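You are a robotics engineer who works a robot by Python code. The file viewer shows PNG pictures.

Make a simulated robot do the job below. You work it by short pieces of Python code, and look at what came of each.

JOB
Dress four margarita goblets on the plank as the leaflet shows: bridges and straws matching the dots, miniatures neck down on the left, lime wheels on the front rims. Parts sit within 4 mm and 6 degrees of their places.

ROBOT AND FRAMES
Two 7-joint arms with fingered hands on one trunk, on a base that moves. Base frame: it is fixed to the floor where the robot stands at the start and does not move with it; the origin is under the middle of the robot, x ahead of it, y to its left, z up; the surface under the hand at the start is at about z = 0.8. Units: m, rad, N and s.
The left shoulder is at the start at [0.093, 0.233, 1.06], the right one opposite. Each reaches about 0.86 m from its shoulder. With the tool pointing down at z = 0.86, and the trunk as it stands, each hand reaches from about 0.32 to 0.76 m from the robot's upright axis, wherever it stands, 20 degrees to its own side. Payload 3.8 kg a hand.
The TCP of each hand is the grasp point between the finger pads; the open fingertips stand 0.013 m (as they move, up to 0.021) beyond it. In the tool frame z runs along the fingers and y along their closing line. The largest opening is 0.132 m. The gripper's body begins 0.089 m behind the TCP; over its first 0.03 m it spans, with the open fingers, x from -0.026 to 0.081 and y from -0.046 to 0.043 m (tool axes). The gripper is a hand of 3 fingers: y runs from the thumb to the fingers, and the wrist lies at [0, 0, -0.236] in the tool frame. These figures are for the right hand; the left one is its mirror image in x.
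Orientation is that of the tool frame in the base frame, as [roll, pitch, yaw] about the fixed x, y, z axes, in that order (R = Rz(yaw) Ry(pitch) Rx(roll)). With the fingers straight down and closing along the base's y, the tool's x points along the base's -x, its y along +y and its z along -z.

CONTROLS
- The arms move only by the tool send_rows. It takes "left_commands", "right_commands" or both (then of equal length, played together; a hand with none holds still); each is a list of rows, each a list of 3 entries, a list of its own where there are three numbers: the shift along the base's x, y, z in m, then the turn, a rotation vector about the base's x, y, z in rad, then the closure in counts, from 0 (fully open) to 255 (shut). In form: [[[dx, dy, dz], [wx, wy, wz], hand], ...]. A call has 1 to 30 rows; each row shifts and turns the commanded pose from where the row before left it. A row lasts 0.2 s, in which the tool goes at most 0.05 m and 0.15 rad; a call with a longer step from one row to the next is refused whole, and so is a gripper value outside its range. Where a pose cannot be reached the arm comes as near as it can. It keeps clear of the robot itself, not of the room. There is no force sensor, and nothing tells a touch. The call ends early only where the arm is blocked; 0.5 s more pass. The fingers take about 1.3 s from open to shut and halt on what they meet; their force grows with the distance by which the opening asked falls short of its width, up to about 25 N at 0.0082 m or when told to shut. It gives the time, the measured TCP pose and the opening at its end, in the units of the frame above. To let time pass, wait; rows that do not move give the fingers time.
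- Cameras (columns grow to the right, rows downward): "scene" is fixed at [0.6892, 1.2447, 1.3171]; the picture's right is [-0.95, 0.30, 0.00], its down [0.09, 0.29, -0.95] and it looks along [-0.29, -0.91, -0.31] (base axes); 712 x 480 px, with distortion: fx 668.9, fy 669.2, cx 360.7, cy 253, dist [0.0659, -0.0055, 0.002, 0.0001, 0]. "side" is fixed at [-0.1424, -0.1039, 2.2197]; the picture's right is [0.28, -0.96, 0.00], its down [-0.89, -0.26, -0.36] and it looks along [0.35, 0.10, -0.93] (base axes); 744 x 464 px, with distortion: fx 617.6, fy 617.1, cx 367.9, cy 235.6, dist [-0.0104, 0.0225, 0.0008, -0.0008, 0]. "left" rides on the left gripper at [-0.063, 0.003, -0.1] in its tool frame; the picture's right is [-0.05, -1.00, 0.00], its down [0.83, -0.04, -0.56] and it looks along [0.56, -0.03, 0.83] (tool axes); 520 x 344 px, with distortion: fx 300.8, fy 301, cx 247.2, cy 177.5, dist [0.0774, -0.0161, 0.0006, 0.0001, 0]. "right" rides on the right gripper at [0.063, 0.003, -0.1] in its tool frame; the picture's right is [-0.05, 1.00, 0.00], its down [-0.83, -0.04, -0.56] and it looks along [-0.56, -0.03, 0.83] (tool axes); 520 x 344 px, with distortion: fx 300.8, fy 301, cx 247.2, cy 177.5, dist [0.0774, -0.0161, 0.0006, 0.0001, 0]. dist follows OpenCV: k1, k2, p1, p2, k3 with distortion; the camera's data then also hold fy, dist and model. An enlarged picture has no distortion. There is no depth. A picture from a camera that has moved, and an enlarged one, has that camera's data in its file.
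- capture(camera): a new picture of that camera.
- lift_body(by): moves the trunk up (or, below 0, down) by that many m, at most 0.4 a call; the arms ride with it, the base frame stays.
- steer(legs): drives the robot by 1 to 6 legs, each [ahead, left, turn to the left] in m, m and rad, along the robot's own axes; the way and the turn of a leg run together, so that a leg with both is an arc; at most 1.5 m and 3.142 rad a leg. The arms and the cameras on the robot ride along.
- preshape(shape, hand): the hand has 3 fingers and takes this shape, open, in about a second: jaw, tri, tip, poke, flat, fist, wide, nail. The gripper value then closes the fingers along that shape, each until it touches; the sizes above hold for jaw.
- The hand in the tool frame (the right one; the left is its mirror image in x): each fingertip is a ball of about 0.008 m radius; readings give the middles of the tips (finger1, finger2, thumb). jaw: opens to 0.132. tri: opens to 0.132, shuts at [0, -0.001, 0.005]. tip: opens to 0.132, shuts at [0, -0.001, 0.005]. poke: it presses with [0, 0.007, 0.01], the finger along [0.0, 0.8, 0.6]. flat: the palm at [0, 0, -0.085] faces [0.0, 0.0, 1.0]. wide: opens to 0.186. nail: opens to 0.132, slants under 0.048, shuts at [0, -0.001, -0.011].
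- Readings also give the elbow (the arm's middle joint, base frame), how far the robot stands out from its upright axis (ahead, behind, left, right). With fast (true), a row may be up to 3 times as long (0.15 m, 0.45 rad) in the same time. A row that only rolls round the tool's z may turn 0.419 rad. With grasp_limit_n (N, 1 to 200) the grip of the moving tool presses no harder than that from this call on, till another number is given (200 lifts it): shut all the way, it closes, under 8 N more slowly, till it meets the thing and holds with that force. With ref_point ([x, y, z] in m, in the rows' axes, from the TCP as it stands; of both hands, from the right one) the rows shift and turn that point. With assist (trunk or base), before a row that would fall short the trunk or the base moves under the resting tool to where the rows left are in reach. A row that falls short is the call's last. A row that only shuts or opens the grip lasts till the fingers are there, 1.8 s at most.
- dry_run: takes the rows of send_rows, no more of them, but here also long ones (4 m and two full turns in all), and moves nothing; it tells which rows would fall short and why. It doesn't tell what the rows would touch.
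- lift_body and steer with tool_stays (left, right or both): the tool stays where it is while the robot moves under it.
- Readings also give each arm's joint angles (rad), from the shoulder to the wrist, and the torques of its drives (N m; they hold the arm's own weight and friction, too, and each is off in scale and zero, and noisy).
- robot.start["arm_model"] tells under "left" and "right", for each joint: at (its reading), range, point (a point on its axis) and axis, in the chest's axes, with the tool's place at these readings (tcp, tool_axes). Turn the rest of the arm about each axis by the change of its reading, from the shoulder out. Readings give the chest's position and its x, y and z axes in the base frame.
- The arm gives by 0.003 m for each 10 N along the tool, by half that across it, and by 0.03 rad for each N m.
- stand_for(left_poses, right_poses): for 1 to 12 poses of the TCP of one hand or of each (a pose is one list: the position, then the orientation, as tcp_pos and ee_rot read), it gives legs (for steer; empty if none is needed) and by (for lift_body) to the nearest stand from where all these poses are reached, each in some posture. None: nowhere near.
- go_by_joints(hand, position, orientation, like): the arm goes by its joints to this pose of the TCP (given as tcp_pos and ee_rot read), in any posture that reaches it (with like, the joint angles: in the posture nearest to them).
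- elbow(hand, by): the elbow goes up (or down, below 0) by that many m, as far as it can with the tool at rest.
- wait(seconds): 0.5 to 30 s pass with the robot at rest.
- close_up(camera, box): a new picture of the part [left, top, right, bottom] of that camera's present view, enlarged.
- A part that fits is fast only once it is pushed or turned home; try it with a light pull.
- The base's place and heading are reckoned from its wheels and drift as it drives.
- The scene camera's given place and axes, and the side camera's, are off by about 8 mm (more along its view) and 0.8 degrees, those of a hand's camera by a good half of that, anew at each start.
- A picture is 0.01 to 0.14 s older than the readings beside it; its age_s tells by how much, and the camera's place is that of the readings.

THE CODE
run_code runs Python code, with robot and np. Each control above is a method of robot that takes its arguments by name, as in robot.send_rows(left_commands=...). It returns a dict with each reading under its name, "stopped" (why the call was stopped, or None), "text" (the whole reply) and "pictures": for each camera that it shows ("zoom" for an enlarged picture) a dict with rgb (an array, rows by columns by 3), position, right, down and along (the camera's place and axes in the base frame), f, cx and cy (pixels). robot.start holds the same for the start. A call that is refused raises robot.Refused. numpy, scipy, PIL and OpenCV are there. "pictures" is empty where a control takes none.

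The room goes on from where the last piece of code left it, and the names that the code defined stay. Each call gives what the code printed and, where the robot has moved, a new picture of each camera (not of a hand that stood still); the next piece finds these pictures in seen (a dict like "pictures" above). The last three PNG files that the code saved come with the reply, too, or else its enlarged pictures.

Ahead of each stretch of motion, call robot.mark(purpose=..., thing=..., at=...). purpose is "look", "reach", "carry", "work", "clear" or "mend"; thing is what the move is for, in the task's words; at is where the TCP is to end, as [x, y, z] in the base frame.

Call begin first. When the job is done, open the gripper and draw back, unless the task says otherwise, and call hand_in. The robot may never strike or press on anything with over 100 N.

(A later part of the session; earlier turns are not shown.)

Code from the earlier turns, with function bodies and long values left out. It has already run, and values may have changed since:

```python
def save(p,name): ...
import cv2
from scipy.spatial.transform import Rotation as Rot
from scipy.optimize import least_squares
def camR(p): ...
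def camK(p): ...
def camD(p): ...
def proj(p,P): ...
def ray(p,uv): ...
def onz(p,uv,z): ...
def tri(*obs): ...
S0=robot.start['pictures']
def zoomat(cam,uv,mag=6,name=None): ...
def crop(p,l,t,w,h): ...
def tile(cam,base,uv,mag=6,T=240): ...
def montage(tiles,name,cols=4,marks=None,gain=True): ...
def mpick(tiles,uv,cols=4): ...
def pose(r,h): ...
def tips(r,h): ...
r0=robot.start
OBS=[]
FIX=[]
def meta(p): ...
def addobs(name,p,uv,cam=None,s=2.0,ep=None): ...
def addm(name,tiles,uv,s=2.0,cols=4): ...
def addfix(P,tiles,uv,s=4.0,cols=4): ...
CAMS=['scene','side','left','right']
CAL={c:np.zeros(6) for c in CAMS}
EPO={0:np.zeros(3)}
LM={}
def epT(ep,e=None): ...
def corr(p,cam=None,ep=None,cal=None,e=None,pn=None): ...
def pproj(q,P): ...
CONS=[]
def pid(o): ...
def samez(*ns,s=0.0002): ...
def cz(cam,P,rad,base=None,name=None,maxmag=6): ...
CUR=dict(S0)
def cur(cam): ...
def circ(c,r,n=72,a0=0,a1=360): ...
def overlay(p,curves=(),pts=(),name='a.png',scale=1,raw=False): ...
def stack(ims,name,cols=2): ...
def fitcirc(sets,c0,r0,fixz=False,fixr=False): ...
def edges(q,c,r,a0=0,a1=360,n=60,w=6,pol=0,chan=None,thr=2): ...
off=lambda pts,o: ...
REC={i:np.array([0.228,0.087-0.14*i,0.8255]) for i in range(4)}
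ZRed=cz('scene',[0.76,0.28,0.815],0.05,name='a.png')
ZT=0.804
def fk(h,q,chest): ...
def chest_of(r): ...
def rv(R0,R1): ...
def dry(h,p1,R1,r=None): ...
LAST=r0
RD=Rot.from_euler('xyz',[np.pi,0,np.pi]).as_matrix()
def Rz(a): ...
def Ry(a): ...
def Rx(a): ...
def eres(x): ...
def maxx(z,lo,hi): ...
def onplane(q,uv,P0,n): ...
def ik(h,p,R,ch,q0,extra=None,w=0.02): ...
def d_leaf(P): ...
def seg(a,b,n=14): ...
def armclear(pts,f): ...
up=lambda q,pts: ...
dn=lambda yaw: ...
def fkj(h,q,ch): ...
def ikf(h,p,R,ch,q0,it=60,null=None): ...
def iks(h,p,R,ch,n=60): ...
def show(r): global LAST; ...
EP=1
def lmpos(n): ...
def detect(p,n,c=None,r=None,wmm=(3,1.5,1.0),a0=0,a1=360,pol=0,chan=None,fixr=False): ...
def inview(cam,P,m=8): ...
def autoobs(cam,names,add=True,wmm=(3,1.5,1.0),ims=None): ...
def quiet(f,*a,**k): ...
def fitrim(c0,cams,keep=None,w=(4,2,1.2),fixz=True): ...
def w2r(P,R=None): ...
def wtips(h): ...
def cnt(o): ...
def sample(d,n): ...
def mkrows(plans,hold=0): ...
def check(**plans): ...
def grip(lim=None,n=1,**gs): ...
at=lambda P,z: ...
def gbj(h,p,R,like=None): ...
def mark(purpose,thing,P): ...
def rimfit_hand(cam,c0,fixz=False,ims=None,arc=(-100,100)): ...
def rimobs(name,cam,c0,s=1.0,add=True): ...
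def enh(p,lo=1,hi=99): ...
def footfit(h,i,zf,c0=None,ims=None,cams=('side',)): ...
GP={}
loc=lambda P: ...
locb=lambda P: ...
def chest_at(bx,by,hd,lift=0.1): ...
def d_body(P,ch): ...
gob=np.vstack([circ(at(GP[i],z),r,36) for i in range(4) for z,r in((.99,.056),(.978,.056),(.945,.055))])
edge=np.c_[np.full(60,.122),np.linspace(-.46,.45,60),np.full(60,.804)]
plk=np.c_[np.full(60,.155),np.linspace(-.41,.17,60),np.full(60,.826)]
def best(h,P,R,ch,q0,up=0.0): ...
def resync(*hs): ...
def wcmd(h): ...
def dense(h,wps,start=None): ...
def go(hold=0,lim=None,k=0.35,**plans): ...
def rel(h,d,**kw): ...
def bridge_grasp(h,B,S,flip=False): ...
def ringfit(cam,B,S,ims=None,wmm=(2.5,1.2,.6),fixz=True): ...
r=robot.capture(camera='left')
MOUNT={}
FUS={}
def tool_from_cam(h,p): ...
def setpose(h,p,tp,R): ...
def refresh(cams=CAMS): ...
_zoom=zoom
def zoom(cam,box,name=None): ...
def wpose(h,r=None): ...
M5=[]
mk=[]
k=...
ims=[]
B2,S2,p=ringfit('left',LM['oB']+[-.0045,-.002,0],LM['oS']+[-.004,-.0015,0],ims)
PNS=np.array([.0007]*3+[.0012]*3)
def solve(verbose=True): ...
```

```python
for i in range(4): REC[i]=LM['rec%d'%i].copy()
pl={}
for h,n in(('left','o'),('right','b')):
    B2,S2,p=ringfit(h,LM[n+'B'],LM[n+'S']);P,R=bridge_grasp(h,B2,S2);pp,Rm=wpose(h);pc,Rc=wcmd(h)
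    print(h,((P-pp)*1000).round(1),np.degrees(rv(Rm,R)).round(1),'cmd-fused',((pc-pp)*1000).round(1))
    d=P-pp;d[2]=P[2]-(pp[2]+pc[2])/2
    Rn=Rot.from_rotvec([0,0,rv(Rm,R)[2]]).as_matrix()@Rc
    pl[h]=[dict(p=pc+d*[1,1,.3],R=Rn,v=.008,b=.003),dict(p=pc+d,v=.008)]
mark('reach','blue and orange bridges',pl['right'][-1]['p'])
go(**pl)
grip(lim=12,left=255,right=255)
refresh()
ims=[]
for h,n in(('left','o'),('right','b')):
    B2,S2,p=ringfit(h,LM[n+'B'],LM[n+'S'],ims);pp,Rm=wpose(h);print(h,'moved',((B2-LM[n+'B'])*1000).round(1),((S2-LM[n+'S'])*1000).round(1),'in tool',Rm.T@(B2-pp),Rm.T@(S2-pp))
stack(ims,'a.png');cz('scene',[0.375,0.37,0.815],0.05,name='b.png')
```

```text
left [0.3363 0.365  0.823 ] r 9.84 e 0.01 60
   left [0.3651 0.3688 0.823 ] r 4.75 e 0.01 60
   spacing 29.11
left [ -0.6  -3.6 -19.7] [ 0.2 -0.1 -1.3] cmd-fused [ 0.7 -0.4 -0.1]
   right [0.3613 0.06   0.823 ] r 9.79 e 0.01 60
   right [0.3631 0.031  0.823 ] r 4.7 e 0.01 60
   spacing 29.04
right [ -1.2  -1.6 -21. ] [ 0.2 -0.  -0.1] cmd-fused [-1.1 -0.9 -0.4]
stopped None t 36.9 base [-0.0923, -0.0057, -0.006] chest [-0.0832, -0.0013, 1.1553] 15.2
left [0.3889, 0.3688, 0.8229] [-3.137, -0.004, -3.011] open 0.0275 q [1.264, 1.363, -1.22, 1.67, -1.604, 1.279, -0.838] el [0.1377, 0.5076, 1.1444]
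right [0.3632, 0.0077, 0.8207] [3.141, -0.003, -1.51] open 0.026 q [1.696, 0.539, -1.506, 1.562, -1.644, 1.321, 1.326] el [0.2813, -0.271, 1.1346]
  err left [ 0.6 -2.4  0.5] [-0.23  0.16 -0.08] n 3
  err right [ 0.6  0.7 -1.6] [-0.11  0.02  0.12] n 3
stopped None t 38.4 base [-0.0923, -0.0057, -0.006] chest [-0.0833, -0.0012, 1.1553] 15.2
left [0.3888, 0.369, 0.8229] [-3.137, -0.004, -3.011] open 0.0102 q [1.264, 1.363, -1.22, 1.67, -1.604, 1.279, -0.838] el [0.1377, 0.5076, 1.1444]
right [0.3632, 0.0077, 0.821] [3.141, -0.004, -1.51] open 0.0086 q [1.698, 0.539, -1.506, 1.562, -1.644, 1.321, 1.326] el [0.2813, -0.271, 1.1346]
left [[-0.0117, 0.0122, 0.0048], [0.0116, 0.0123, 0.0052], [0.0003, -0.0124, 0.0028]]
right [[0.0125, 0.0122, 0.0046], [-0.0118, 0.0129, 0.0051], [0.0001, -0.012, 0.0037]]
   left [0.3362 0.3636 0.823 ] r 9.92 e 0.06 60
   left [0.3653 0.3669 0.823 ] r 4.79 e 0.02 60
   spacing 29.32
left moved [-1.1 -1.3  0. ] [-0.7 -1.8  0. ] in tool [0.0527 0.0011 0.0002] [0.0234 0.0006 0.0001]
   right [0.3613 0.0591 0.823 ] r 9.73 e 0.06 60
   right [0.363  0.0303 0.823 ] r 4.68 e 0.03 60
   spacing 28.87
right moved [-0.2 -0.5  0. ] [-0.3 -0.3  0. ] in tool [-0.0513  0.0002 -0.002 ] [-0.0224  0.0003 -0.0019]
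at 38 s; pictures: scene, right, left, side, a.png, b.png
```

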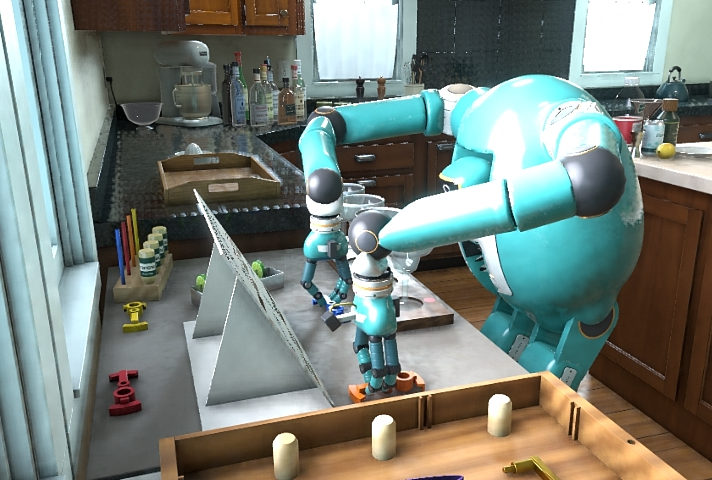

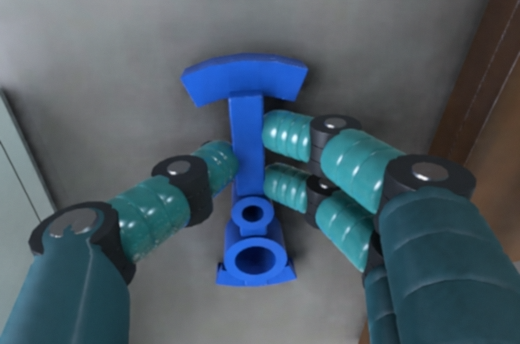

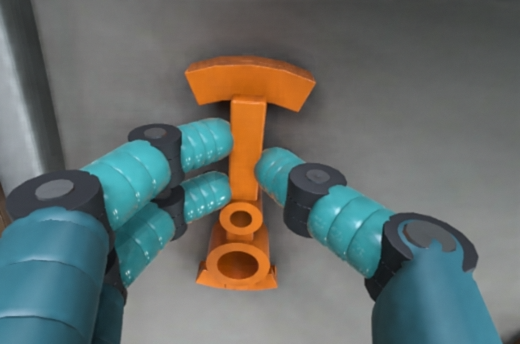

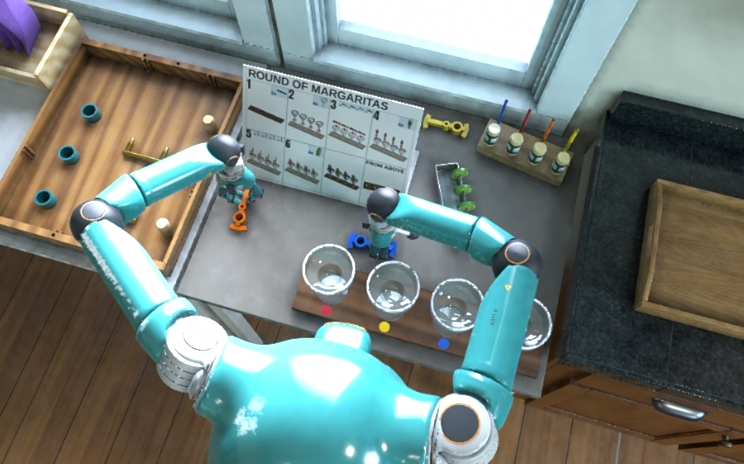

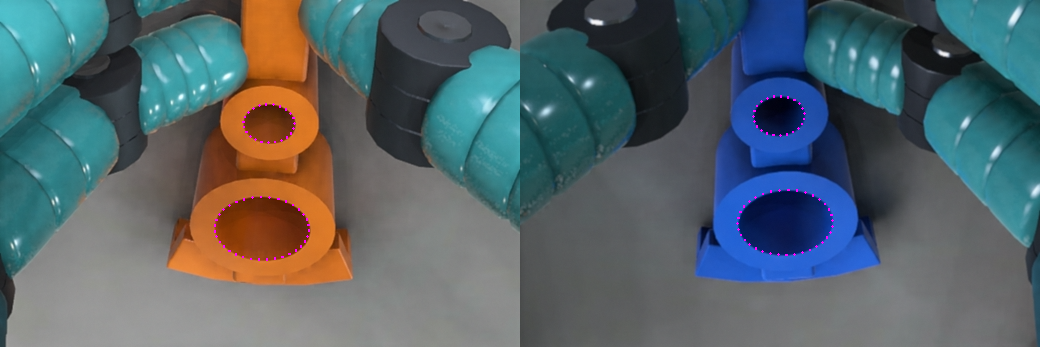

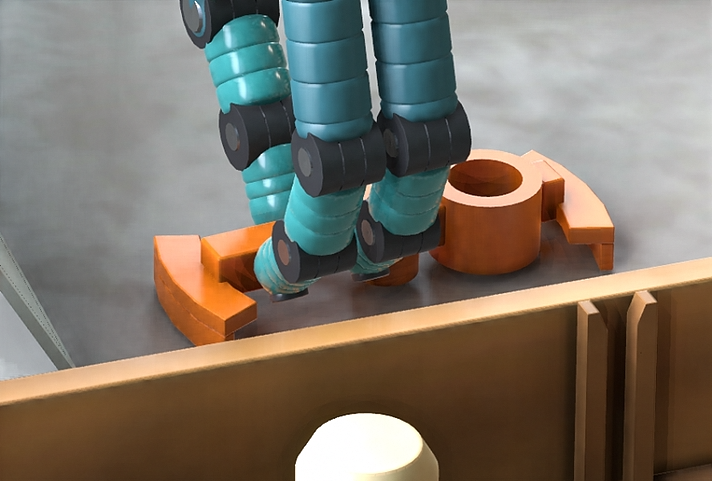

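```python
HB={}
def inhand(h,B,S):
    pp,Rm=wpose(h);HB[h]=(Rm.T@(B-pp),Rm.T@(S-pp))
for h,n in(('left','o'),('right','b')):
    B2,S2,p=quiet(ringfit,h,LM[n+'B'],LM[n+'S']);inhand(h,B2,S2)
for i in range(4):
    c,e,n=fitrim(GP[i],['scene','side'],fixz=False,w=(2,1.2,1));print(i,c,((c-REC[i])*1000).round(1),round(e,2),n)
    if e<0.2: GP[i]=c
def bridge_put(h,i,dz):
    b,s=HB[h];R0=Rz(-90 if h=='left' else 90)@RD;u=R0@(b-s);a=np.degrees(np.arctan2(u[1],u[0]));R=Rz(90-a)@R0
    return at(GP[i],GP[i][2]+0.012+dz)-R@s,R
P,R=bridge_put('right',2,0.011);print(P)
p0=wcmd('right')[0]
pl=dict(right=[dict(p=at(p0,1.025),b=.03,v=.035),dict(p=at(P,1.025),R=R,b=.02),dict(p=P,v=.012)])
mark('carry','blue bridge',P-[0,0,.011])
if check(**pl): go(**pl)
refresh()
def bridge_check(h,i,ims):
    pp,Rm=wpose(h);b,s=HB[h];B,S,p=ringfit(h,pp+Rm@b,pp+Rm@s,ims)
    c,e=rimfit_hand(h,GP[i],ims=None);c2,e2=rimfit_hand(h,GP[i],fixz=True)
    u=B-S;print('rim',c,round(e,2),c2,'S-rim mm',((S-c)*1000).round(1),((S-c2)*1000).round(1),'yaw',round(np.degrees(np.arctan2(u[1],u[0]))-90,1))
    print('slip',((Rm.T@(B-pp)-b)*1000).round(1),((Rm.T@(S-pp)-s)*1000).round(1))
    ims.append(overlay(CUR[h],[circ(c,.0555),circ(c,.0515)],name=None))
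    for cam in('side','scene'): ims.append(overlay(cz(cam,at(GP[i],GP[i][2]+.008),0.068),[circ(GP[i],.0555),circ(S,.0047,16),circ(B,.0098,24)],name=None))
    return B,S,c
ims=[];bridge_check('right',2,ims);stack(ims,'a.png')
```

```text
0 [0.2257 0.0885 0.978 ] [ -0.8   1.4 152.5] 0.03 [2, 60]
1 [ 0.2268 -0.0529  0.9775] [  0.1   0.1 152. ] 0.07 [43, 60]
2 [ 0.2268 -0.1919  0.9775] [  0.    1.1 152. ] 0.17 [47, 46]
3 [ 0.2282 -0.3329  0.9774] [  1.3   0.2 151.9] 0.21 [30, 37]
[ 0.2271 -0.2143  0.9986]
17 rows: every row is in reach
stopped None t 42.2 base [-0.0923, -0.0057, -0.006] chest [-0.0844, 0.0015, 1.1569] 14.8
left [0.3887, 0.3693, 0.8229] [-3.137, -0.004, -3.011] open 0.0099 q [1.257, 1.354, -1.225, 1.66, -1.606, 1.276, -0.841] el [0.1369, 0.5049, 1.15]
right [0.2245, -0.2145, 0.9986] [3.139, -0.004, -1.569] open 0.0085 q [1.758, 1.464, -1.218, 2.421, -1.297, 1.503, 1.353] el [0.1339, -0.4989, 1.2499]
  err right [-1.5 -0.2  0. ] [-0.23  0.15 -0.  ] n 17
   right [ 0.2263 -0.1634  1.0004] r 9.67 e 0.08 60
   right [ 0.2263 -0.1921  1.0004] r 4.66 e 0.03 60
   spacing 28.69
rim [ 0.2264 -0.193   0.9769] 0.29 [ 0.2263 -0.1932  0.9775] S-rim mm [-0.1  0.9 23.5] [ 0.   1.1 22.9] yaw -0.0
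slip [ 0.2 -0.   0. ] [ 0. -0.  0.]
at 42 s; pictures: scene, right, side, a.png
```

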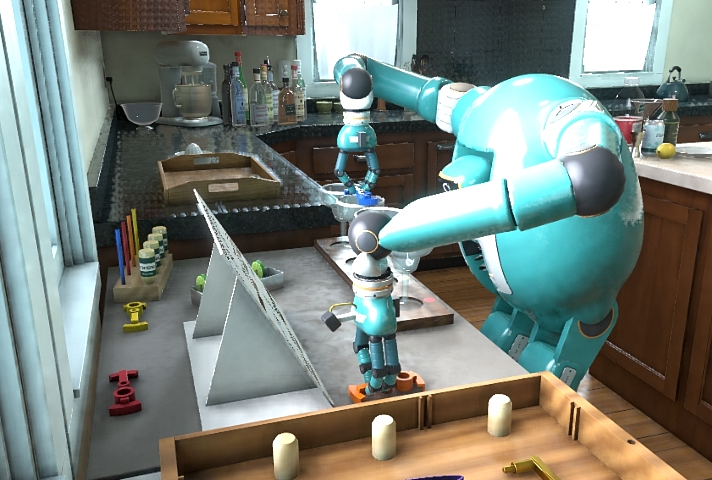

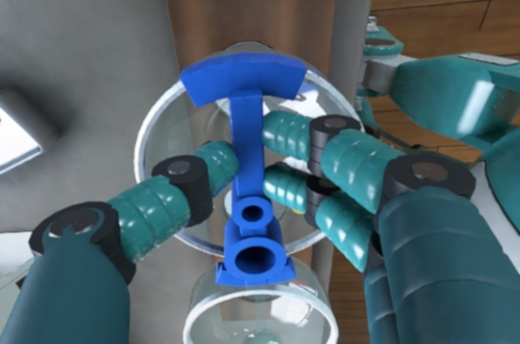

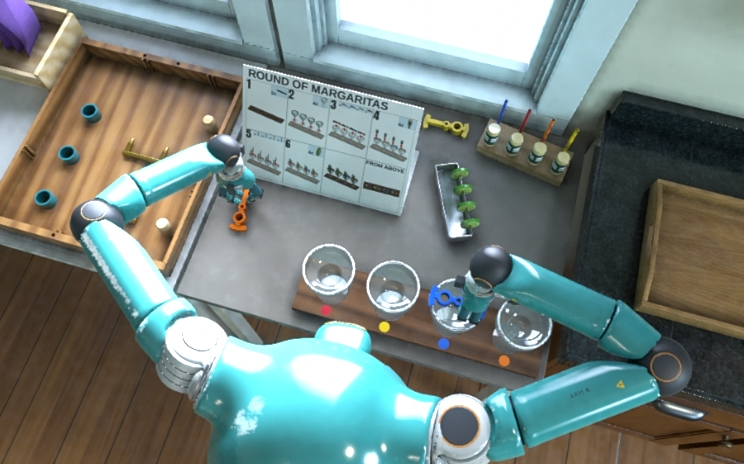

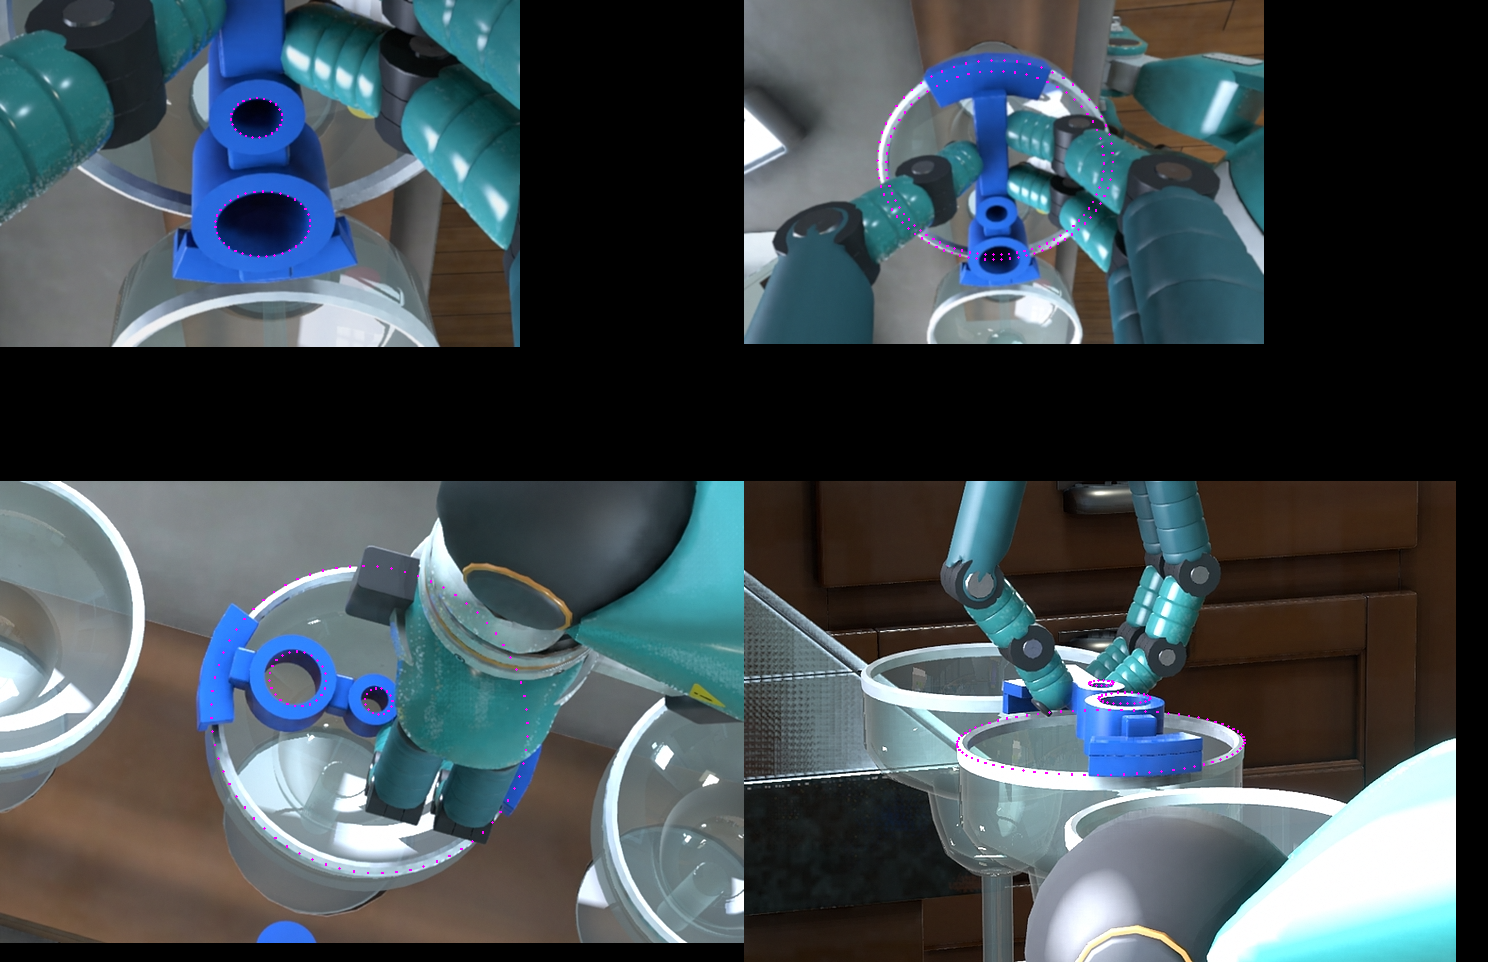

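```python
mark('carry','blue bridge',wcmd('right')[0]-[0,.001,.012])
go(k=0,right=[rel('right',[0,-.0011,-.002],v=.003,b=.001),rel('right',[0,-.0011,-.012],v=.004)])
refresh();ims=[];bridge_check('right',2,ims);stack(ims,'a.png');print(LAST['right_fingertips'],LAST['right_joint torques'])
```

```text
stopped None t 43.3 base [-0.0923, -0.0057, -0.006] chest [-0.0847, 0.0016, 1.157] 14.8
left [0.3884, 0.3702, 0.8223] [-3.137, -0.004, -3.011] open 0.0092 q [1.257, 1.354, -1.225, 1.66, -1.606, 1.276, -0.841] el [0.1369, 0.5049, 1.15]
right [0.2276, -0.2146, 0.9879] [3.141, -0.004, -1.569] open 0.0087 q [1.731, 1.463, -1.229, 2.426, -1.33, 1.489, 1.353] el [0.1334, -0.4978, 1.2416]
  err right [2.1 0.9 1.3] [-0.15 -0.02 -0.  ] n 4
   right [ 0.2282 -0.1632  0.9902] r 9.79 e 0.01 60
   right [ 0.2282 -0.1923  0.9902] r 4.7 e 0.01 60
   spacing 29.1
rim [ 0.2274 -0.1922  0.9761] 0.21 [ 0.2259 -0.1938  0.9775] S-rim mm [ 0.8 -0.1 14.1] [ 2.3  1.5 12.7] yaw 0.1
slip [-0.7 -0.3 -0. ] [-0.4 -0.4 -0. ]
[[0.0125, 0.0122, 0.0046], [-0.0118, 0.0129, 0.0051], [0.0001, -0.012, 0.0037]] [7.73, 2.33, 3.49, -1.25, -0.1, -0.16, 0.05]
at 43 s; pictures: scene, right, side, a.png
```

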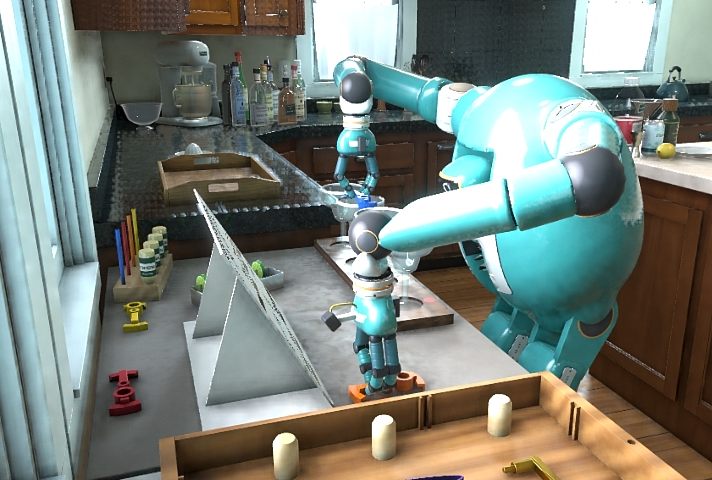

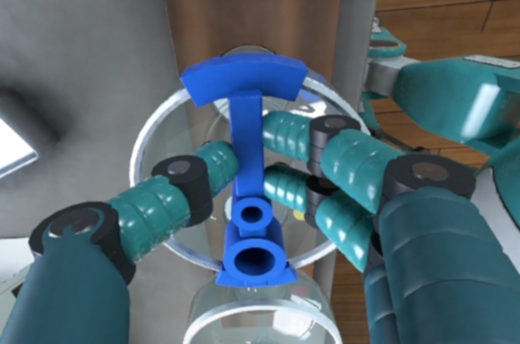

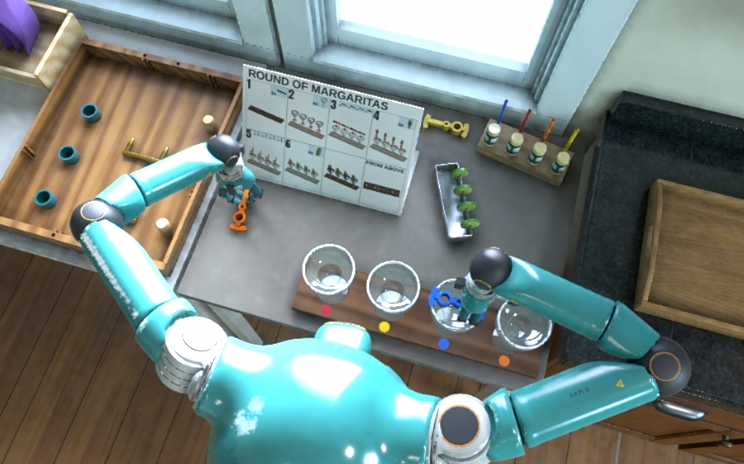

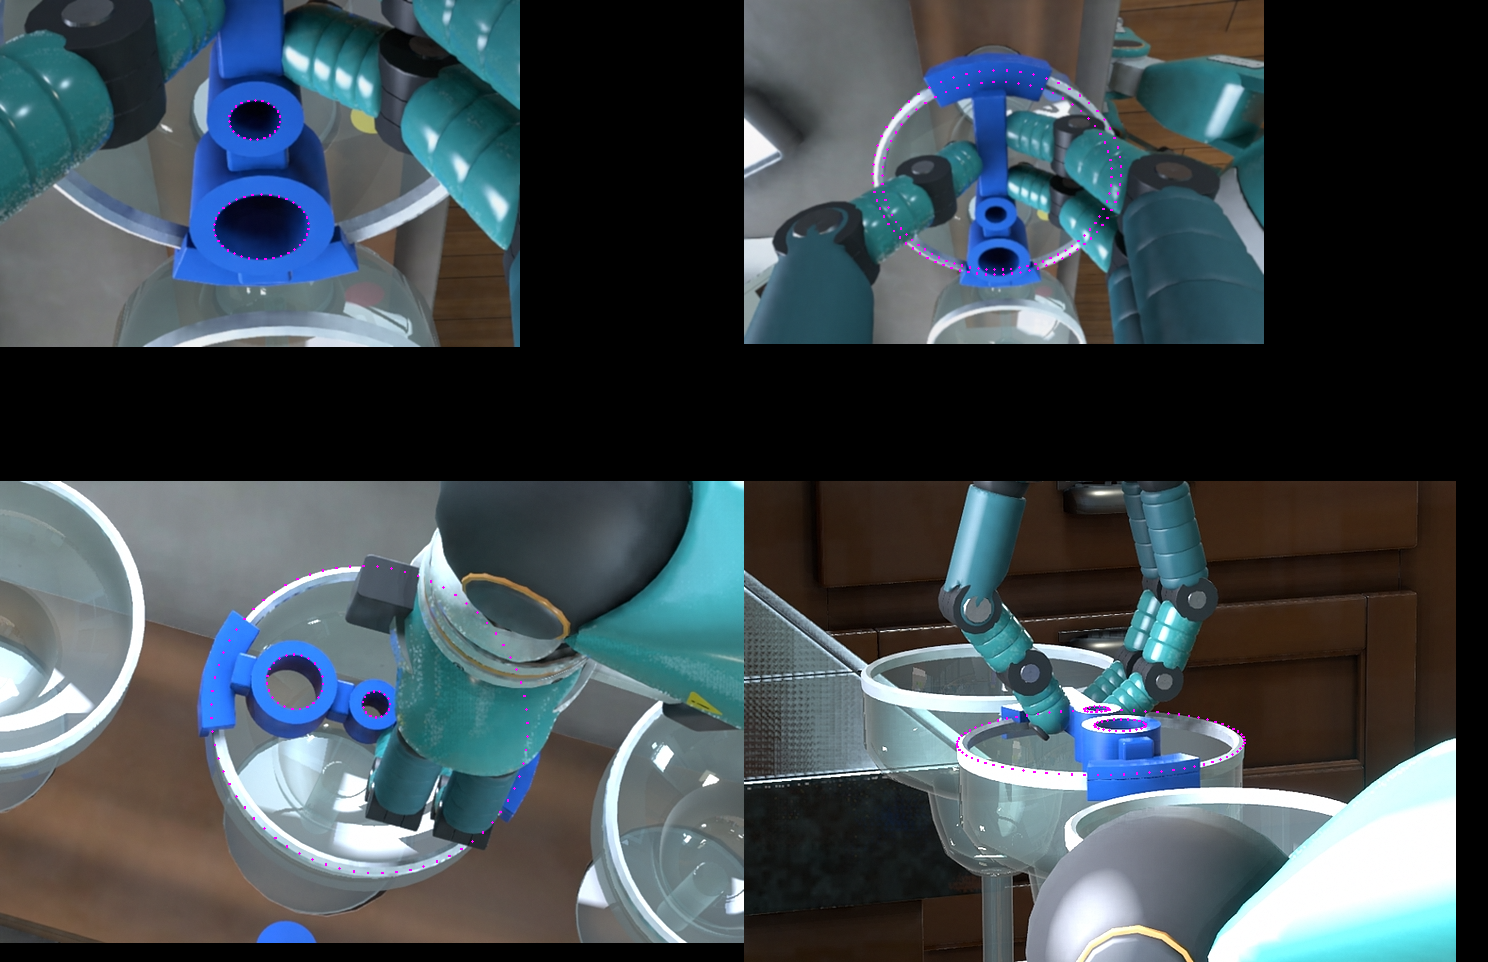

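```python
mark('work','blue bridge (press home)',wcmd('right')[0]-[.001,0,.001])
go(k=0,right=[rel('right',[-.0012,0,-.0012],v=.002)])
mark('clear','blue bridge',wcmd('right')[0])
go(k=0,right=[rel('right',[0,0,.002],v=.002,g=cnt(.022))],hold=1)
refresh();ims=[];B,S,c=bridge_check('right',2,ims);stack(ims,'a.png');print(LAST['right_fingertips'])
```

```text
stopped None t 43.8 base [-0.0923, -0.0057, -0.006] chest [-0.0846, 0.0015, 1.157] 14.8
left [0.3884, 0.3702, 0.8221] [-3.137, -0.004, -3.011] open 0.0092 q [1.257, 1.354, -1.225, 1.66, -1.606, 1.276, -0.841] el [0.1369, 0.5049, 1.15]
right [0.2273, -0.2144, 0.9875] [3.141, -0.004, -1.569] open 0.009 q [1.731, 1.461, -1.229, 2.429, -1.332, 1.487, 1.356] el [0.1334, -0.4978, 1.2416]
  err right [3.  1.1 2.1] [-0.15 -0.02 -0.  ] n 1
stopped None t 44.8 base [-0.0923, -0.0057, -0.006] chest [-0.0844, 0.0015, 1.1569] 14.8
left [0.3886, 0.3701, 0.8224] [-3.137, -0.004, -3.011] open 0.0092 q [1.257, 1.354, -1.223, 1.662, -1.606, 1.276, -0.841] el [0.1369, 0.5049, 1.15]
right [0.2265, -0.2148, 0.987] [3.139, -0.004, -1.569] open 0.022 q [1.73, 1.463, -1.229, 2.431, -1.332, 1.487, 1.356] el [0.1334, -0.4978, 1.2416]
  err right [ 2.2  0.7 -0.4] [-0.15  0.1  -0.  ] n 3
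   right [ 0.227  -0.1619  0.9891] r 9.91 e 0.01 60
   right [ 0.2272 -0.1913  0.989 ] r 4.76 e 0.01 60
   spacing 29.45
rim [ 0.2277 -0.1919  0.976 ] 0.21 [ 0.2271 -0.1945  0.9775] S-rim mm [-0.6  0.6 13.1] [ 0.1  3.1 11.5] yaw 0.4
slip [-1.9 -0.2 -0. ] [-1.3 -0.3 -0. ]
[[0.0118, 0.0183, 0.0051], [-0.0116, 0.0179, 0.0049], [-0.0004, -0.0198, 0.0041]]
at 45 s; pictures: scene, right, side, a.png
```

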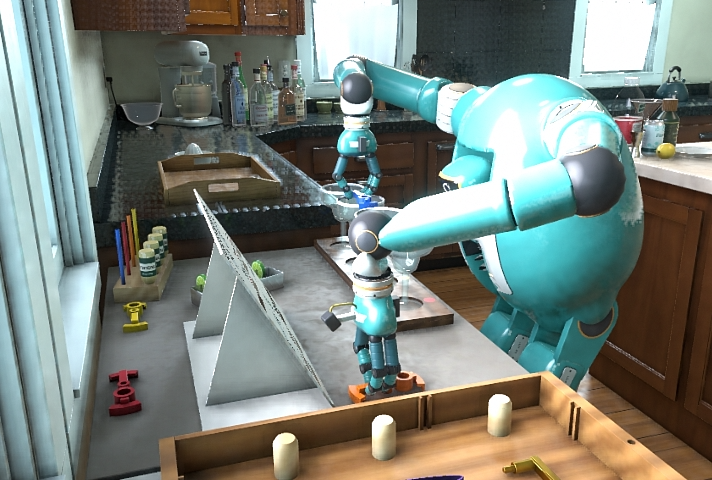

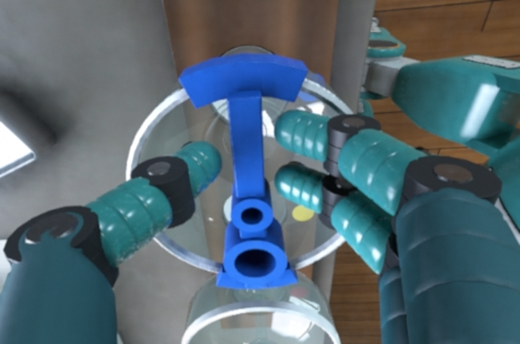

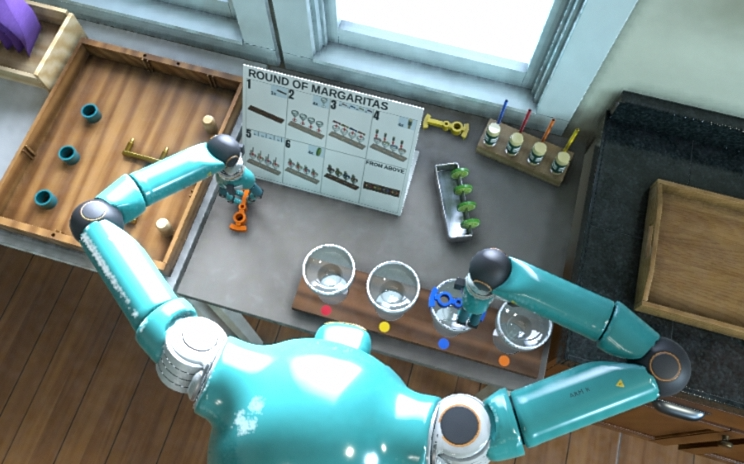

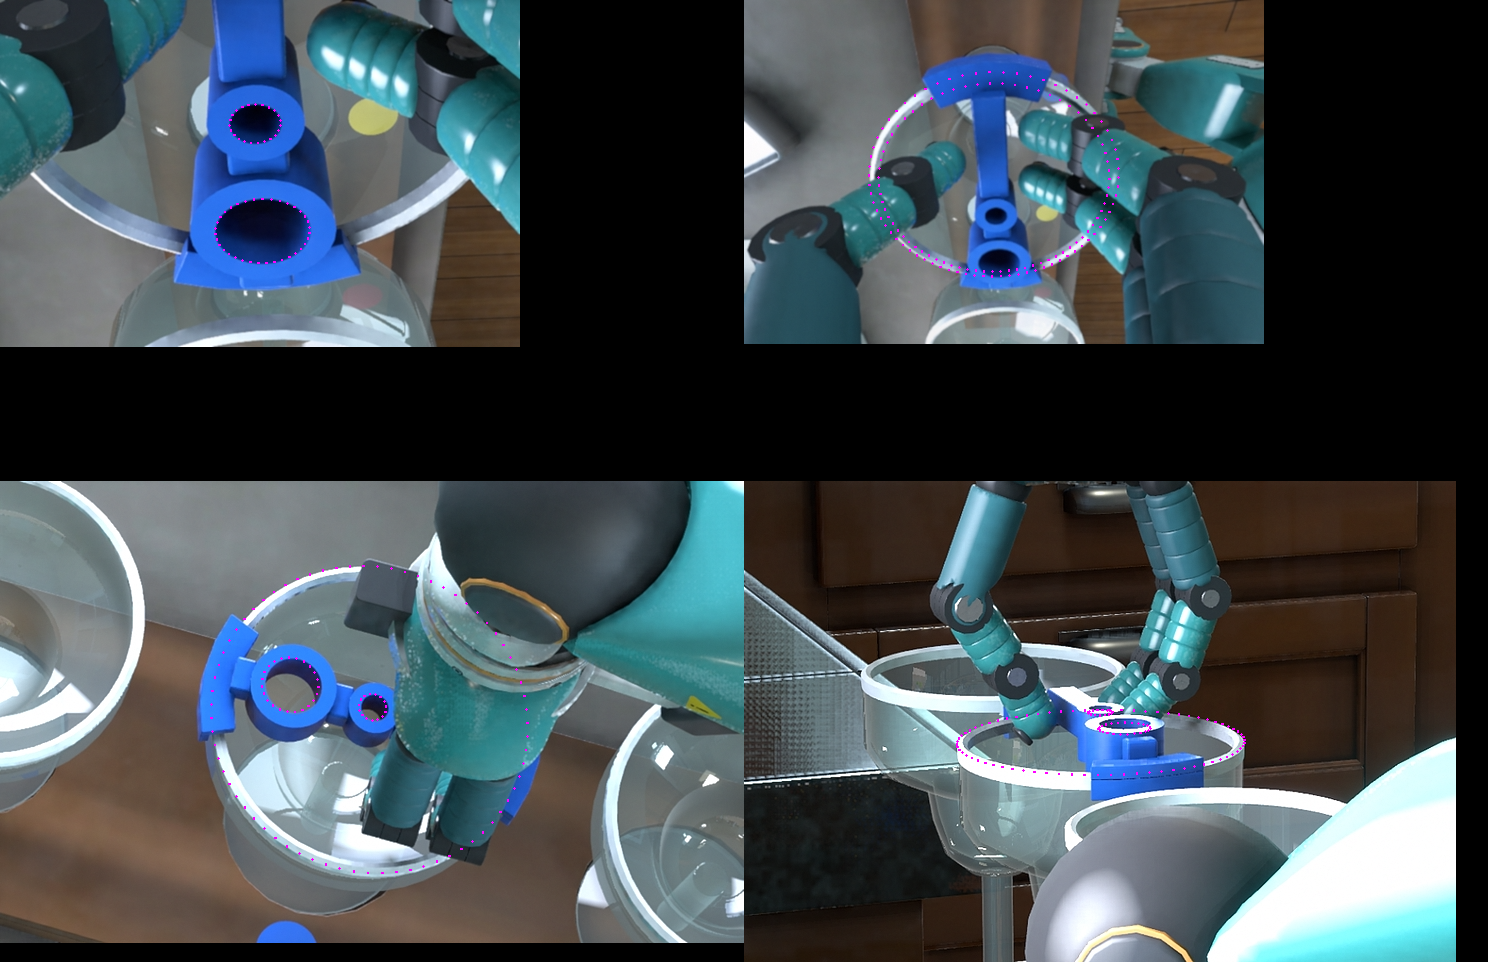

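```python
zw1=zoom('scene',[0,180,200,480],'a.png');zw2=zoom('side',[190,0,460,150],'b.png');zw3=zoom('side',[420,0,700,190],'c.png')
```

```text
at 45 s; pictures: a.png, b.png, c.png
```

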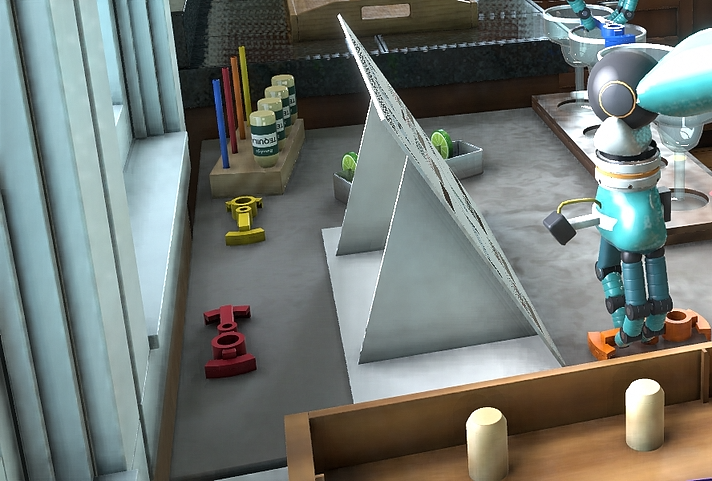

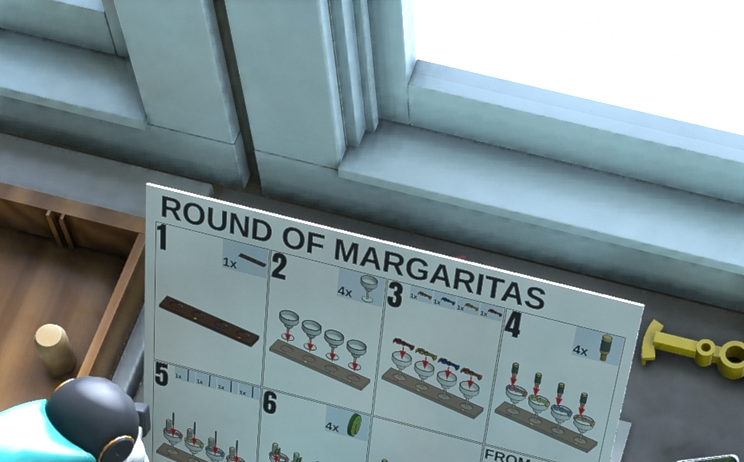

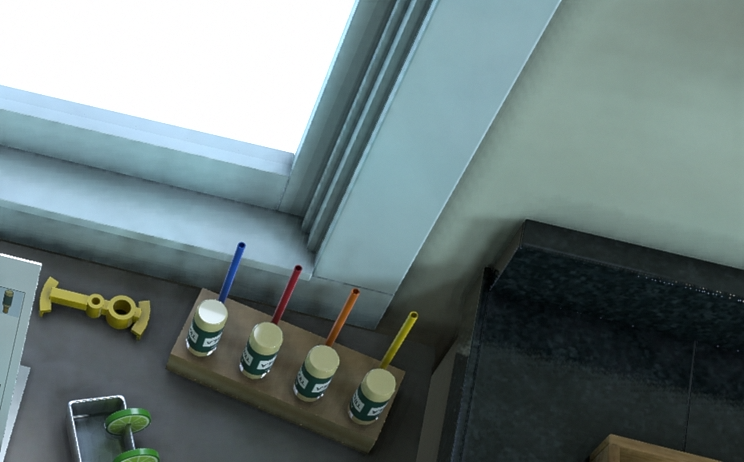

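```python
print('sill L',tri((corr(zw1),(159,335)),(corr(zw2),(339,170))),'sill R',tri((corr(zw1),(188,131)),(corr(zw3),(312,272))))
print('table back',onz(corr(zw1),[(171,478),(200,170)],ZT),'counter',tri((corr(zw1),(186,67)),(corr(zw3),(527,219))))
q=corr(ZRed);LM['rB']=onz(q,(374,198),0.823);LM['rS']=onz(q,(371,146),0.823);rB,rS=LM.pop('rB'),LM.pop('rS');print(rB,rS)
def sweep(h,P,R,ch,q0):
    "follow the self-motion from q0 both ways; list (q,pts)"
    q,e,pts=ikf(h,P,R,ch,q0,100)
    if e>3e-4: return []
    out=[(q,pts)]
    for sg in(1,-1):
        qq=q.copy();prev=None
        for k in range(70):
            J=fkj(h,qq,ch)[3];nv=np.linalg.svd(J)[2][-1]
            nv*=(sg*np.sign(nv[2]) if prev is None else np.sign(nv@prev));prev=nv
            qn,e,pts=ikf(h,P,R,ch,qq+0.08*nv,10)
            if e>3e-4 or np.linalg.norm(qn-qq)<0.02: break
            qq=qn;out.append((qq,pts))
    return out
def rep(h,P,R,ch,q0):
    o=sweep(h,P,R,ch,np.array(q0))
    if not o: return 'none'
    o=sorted(o,key=lambda x:x[0][2]);o=o[::max(1,len(o)//6)]
    return ' | '.join('q3 %.1f q7 %.1f ez %.3f lf %.3f'%(q[2],q[6],pts[3][2],armclear(pts,d_leaf)) for q,pts in o)
Pred=bridge_grasp('left',rB,rS)[0];Pyel=bridge_grasp('right',LM['yB'],LM['yS'])[0];print(Pred,Pyel)
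for st in [(-.03,.05,-50),(-.03,.05,-60),(-.03,.08,-55),(-.03,.11,-55)]:
    ch=chest_at(*st);print(st,'gob',d_body(gob,ch).min().round(3),'edge',d_body(np.r_[edge,plk],ch).min().round(3))
    print('  red-90',rep('left',Pred,Rz(-90)@RD,ch,[1.6,1.5,-2.2,1.,-.7,1.,-2.9]))
    print('  red+90',rep('left',Pred,Rz(90)@RD,ch,[1.6,1.5,-2.2,1.,-.7,1.,.2]))
    print('  orput',rep('left',at(GP[3],1.0)-[0,.023,0],Rz(-90)@RD,ch,[2.05,.75,-1.5,1.77,-1.29,1.41,-.77]))
```

```text
sill L (array([0.8058, 0.3215, 0.8637]), [0.0002, 0.0002]) sill R (array([ 0.8074, -0.2757,  0.8659]), [0.0018, 0.0018])
table back [[ 0.7961  0.451   0.804 ]
 [ 0.7978 -0.2837  0.804 ]] counter (array([ 0.8382, -0.456 ,  0.9349]), [0.0362, 0.0362])
[0.7533 0.2716 0.823 ] [0.7543 0.2427 0.823 ]
[0.7551 0.2197 0.8225] [ 0.7385 -0.0405  0.8225]
(-0.03, 0.05, -50) gob 0.027 edge 0.033
  red-90 q3 -2.3 q7 -3.0 ez 1.204 lf 0.022 | q3 -1.8 q7 -2.9 ez 1.188 lf 0.014 | q3 -1.3 q7 -2.8 ez 1.168 lf 0.005 | q3 -0.8 q7 -2.8 ez 1.143 lf -0.008 | q3 -0.3 q7 -2.7 ez 1.106 lf -0.026 | q3 0.1 q7 -2.8 ez 1.061 lf -0.042 | q3 0.5 q7 -2.9 ez 1.021 lf -0.042
  red+90 q3 -2.5 q7 0.1 ez 1.210 lf 0.024 | q3 -2.0 q7 0.2 ez 1.192 lf 0.016 | q3 -1.3 q7 0.3 ez 1.169 lf 0.005 | q3 -0.7 q7 0.4 ez 1.135 lf -0.012 | q3 -0.1 q7 0.4 ez 1.084 lf -0.036 | q3 0.4 q7 0.3 ez 1.031 lf -0.040 | q3 0.8 q7 0.1 ez 1.000 lf -0.041
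  orput q3 -2.5 q7 -1.6 ez 1.378 lf 0.386 | q3 -2.3 q7 -1.4 ez 1.370 lf 0.384 | q3 -2.1 q7 -1.2 ez 1.348 lf 0.370 | q3 -1.8 q7 -1.1 ez 1.312 lf 0.326 | q3 -1.5 q7 -1.0 ez 1.264 lf 0.277 | q3 -1.2 q7 -1.0 ez 1.209 lf 0.239 | q3 -1.0 q7 -1.0 ez 1.153 lf 0.221
(-0.03, 0.05, -60) gob 0.021 edge 0.025
  red-90 q3 -1.8 q7 -3.0 ez 1.212 lf 0.025 | q3 -1.3 q7 -2.9 ez 1.205 lf 0.022 | q3 -0.8 q7 -2.9 ez 1.195 lf 0.018 | q3 -0.3 q7 -2.8 ez 1.175 lf 0.008 | q3 0.1 q7 -2.7 ez 1.132 lf -0.013 | q3 0.4 q7 -2.8 ez 1.074 lf -0.039 | q3 0.7 q7 -2.9 ez 1.021 lf -0.043
  red+90 q3 -2.5 q7 0.0 ez 1.223 lf 0.031 | q3 -1.9 q7 0.1 ez 1.213 lf 0.026 | q3 -1.2 q7 0.2 ez 1.204 lf 0.022 | q3 -0.5 q7 0.3 ez 1.186 lf 0.013 | q3 0.1 q7 0.4 ez 1.136 lf -0.011 | q3 0.5 q7 0.3 ez 1.057 lf -0.043 | q3 0.9 q7 0.1 ez 0.996 lf -0.043
  orput q3 -2.5 q7 -1.5 ez 1.402 lf 0.371 | q3 -2.3 q7 -1.3 ez 1.388 lf 0.370 | q3 -2.1 q7 -1.1 ez 1.359 lf 0.349 | q3 -1.8 q7 -0.9 ez 1.316 lf 0.305 | q3 -1.5 q7 -0.9 ez 1.263 lf 0.256 | q3 -1.2 q7 -0.8 ez 1.204 lf 0.217 | q3 -0.9 q7 -0.8 ez 1.143 lf 0.200
(-0.03, 0.08, -55) gob 0.025 edge 0.029
  red-90 q3 -2.5 q7 -3.0 ez 1.219 lf 0.029 | q3 -1.9 q7 -2.8 ez 1.202 lf 0.022 | q3 -1.3 q7 -2.8 ez 1.183 lf 0.013 | q3 -0.7 q7 -2.7 ez 1.155 lf -0.001 | q3 -0.1 q7 -2.7 ez 1.103 lf -0.027 | q3 0.4 q7 -2.8 ez 1.038 lf -0.041 | q3 0.8 q7 -3.0 ez 0.993 lf -0.043
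  red+90 q3 -2.5 q7 0.2 ez 1.220 lf 0.029 | q3 -1.9 q7 0.3 ez 1.203 lf 0.022 | q3 -1.3 q7 0.4 ez 1.183 lf 0.013 | q3 -0.7 q7 0.4 ez 1.155 lf -0.001 | q3 -0.1 q7 0.5 ez 1.104 lf -0.027 | q3 0.4 q7 0.4 ez 1.039 lf -0.041 | q3 0.8 q7 0.2 ez 0.993 lf -0.043
  orput q3 -2.5 q7 -1.6 ez 1.369 lf 0.377 | q3 -2.3 q7 -1.4 ez 1.359 lf 0.375 | q3 -2.1 q7 -1.2 ez 1.336 lf 0.358 | q3 -1.8 q7 -1.1 ez 1.300 lf 0.315 | q3 -1.5 q7 -1.0 ez 1.253 lf 0.270 | q3 -1.2 q7 -1.0 ez 1.200 lf 0.238 | q3 -0.9 q7 -1.0 ez 1.148 lf 0.223
(-0.03, 0.11, -55) gob 0.029 edge 0.029
  red-90 q3 -2.5 q7 -2.9 ez 1.220 lf 0.030 | q3 -1.9 q7 -2.8 ez 1.201 lf 0.022 | q3 -1.3 q7 -2.7 ez 1.179 lf 0.012 | q3 -0.7 q7 -2.6 ez 1.146 lf -0.004 | q3 -0.1 q7 -2.6 ez 1.092 lf -0.033 | q3 0.4 q7 -2.7 ez 1.028 lf -0.041 | q3 0.8 q7 -3.0 ez 0.988 lf -0.040
  red+90 q3 -2.5 q7 0.2 ez 1.221 lf 0.030 | q3 -1.9 q7 0.4 ez 1.201 lf 0.022 | q3 -1.3 q7 0.5 ez 1.179 lf 0.012 | q3 -0.7 q7 0.5 ez 1.147 lf -0.004 | q3 -0.1 q7 0.5 ez 1.093 lf -0.032 | q3 0.4 q7 0.4 ez 1.029 lf -0.041 | q3 0.8 q7 0.2 ez 0.988 lf -0.040
  orput q3 -2.5 q7 -1.6 ez 1.341 lf 0.375 | q3 -2.3 q7 -1.4 ez 1.332 lf 0.374 | q3 -2.0 q7 -1.3 ez 1.311 lf 0.354 | q3 -1.8 q7 -1.2 ez 1.278 lf 0.315 | q3 -1.4 q7 -1.1 ez 1.237 lf 0.278 | q3 -1.1 q7 -1.1 ez 1.192 lf 0.254 | q3 -0.8 q7 -1.1 ez 1.149 lf 0.244
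at 45 s; pictures: none, as the robot has not moved
```

```python
zk=cz('scene',wpose('right')[0]+[0,0,.04],0.066,name='a.png');q=corr(zk);pp,Rm=wpose('right')
im=overlay(zk,[],list(wtips('right'))+[pp],name='a.png')
zs=cz('scene',[0.806,0.25,0.86],0.08,name='b.png')
overlay(zs,[seg(np.array([.806,.32,.8645]),np.array([.8065,0,.865]),30)],name='b.png')
zs2=cz('side',[0.806,0.22,0.86],0.1);overlay(zs2,[seg(np.array([.806,.32,.8645]),np.array([.8065,0,.865]),30)],name='c.png')
```

```text
at 45 s; pictures: a.png, b.png, c.png
```

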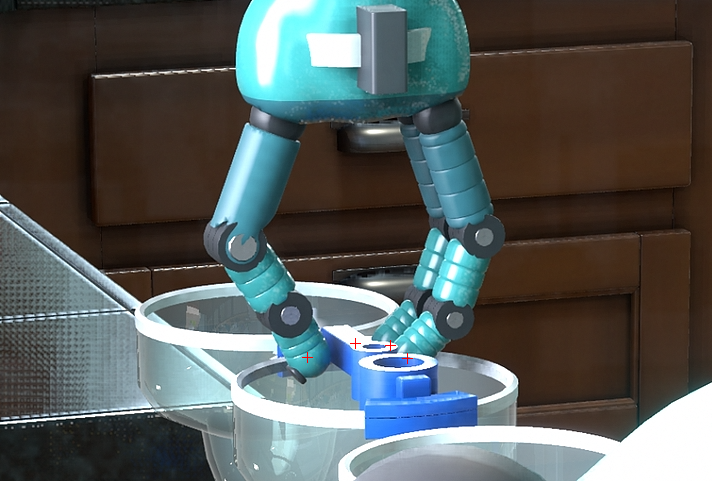

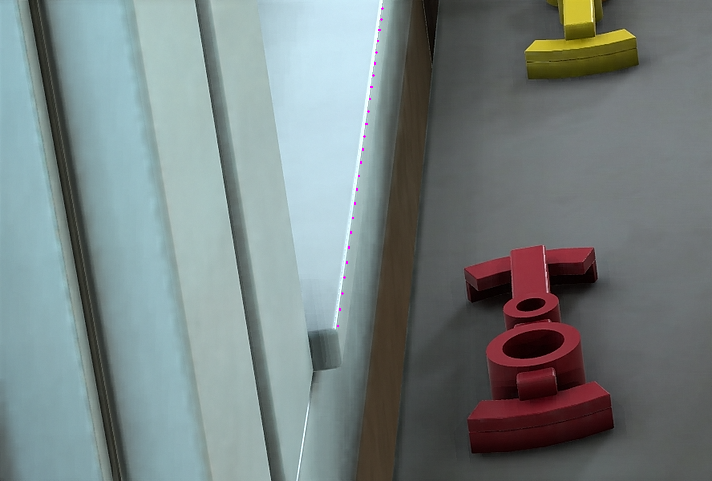

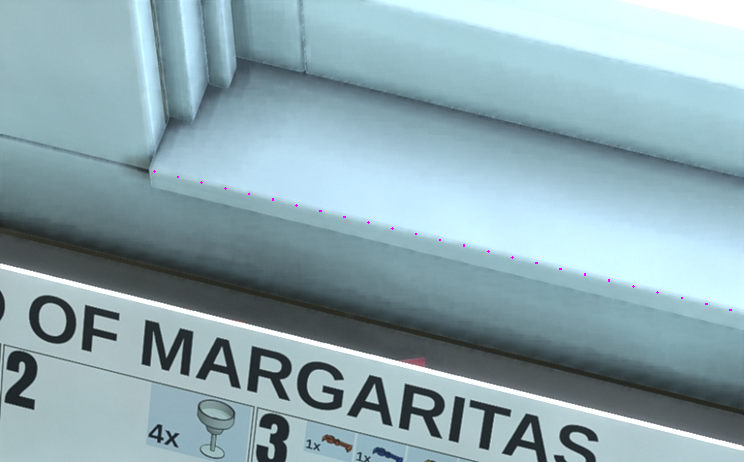

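```python
q=corr(zk)
print('thumb',((onplane(q,[(241,247),(290,315),(218,247)],pp+[0,.009,0],[0,1,0])-pp)@Rm*1000).round(1))
print('finger',((onplane(q,[(484,237),(455,319),(506,237)],pp+[0,.021,0],[0,1,0])-pp)@Rm*1000).round(1))
print('palm',((onplane(q,[(237,60),(470,50)],pp,[0,1,0])-pp)@Rm*1000).round(1))
```

```text
thumb [[ -8.6 -48.1 -43.1]
 [ -8.8 -29.1 -15.2]
 [ -8.6 -57.2 -43.7]]
finger [[-21.   46.  -42.6]
 [-21.1  34.  -11.3]
 [-21.   55.  -42. ]]
palm [[   0.6  -45.6 -113. ]
 [   0.3   47.9 -111.6]]
at 45 s; pictures: none, as the robot has not moved
```

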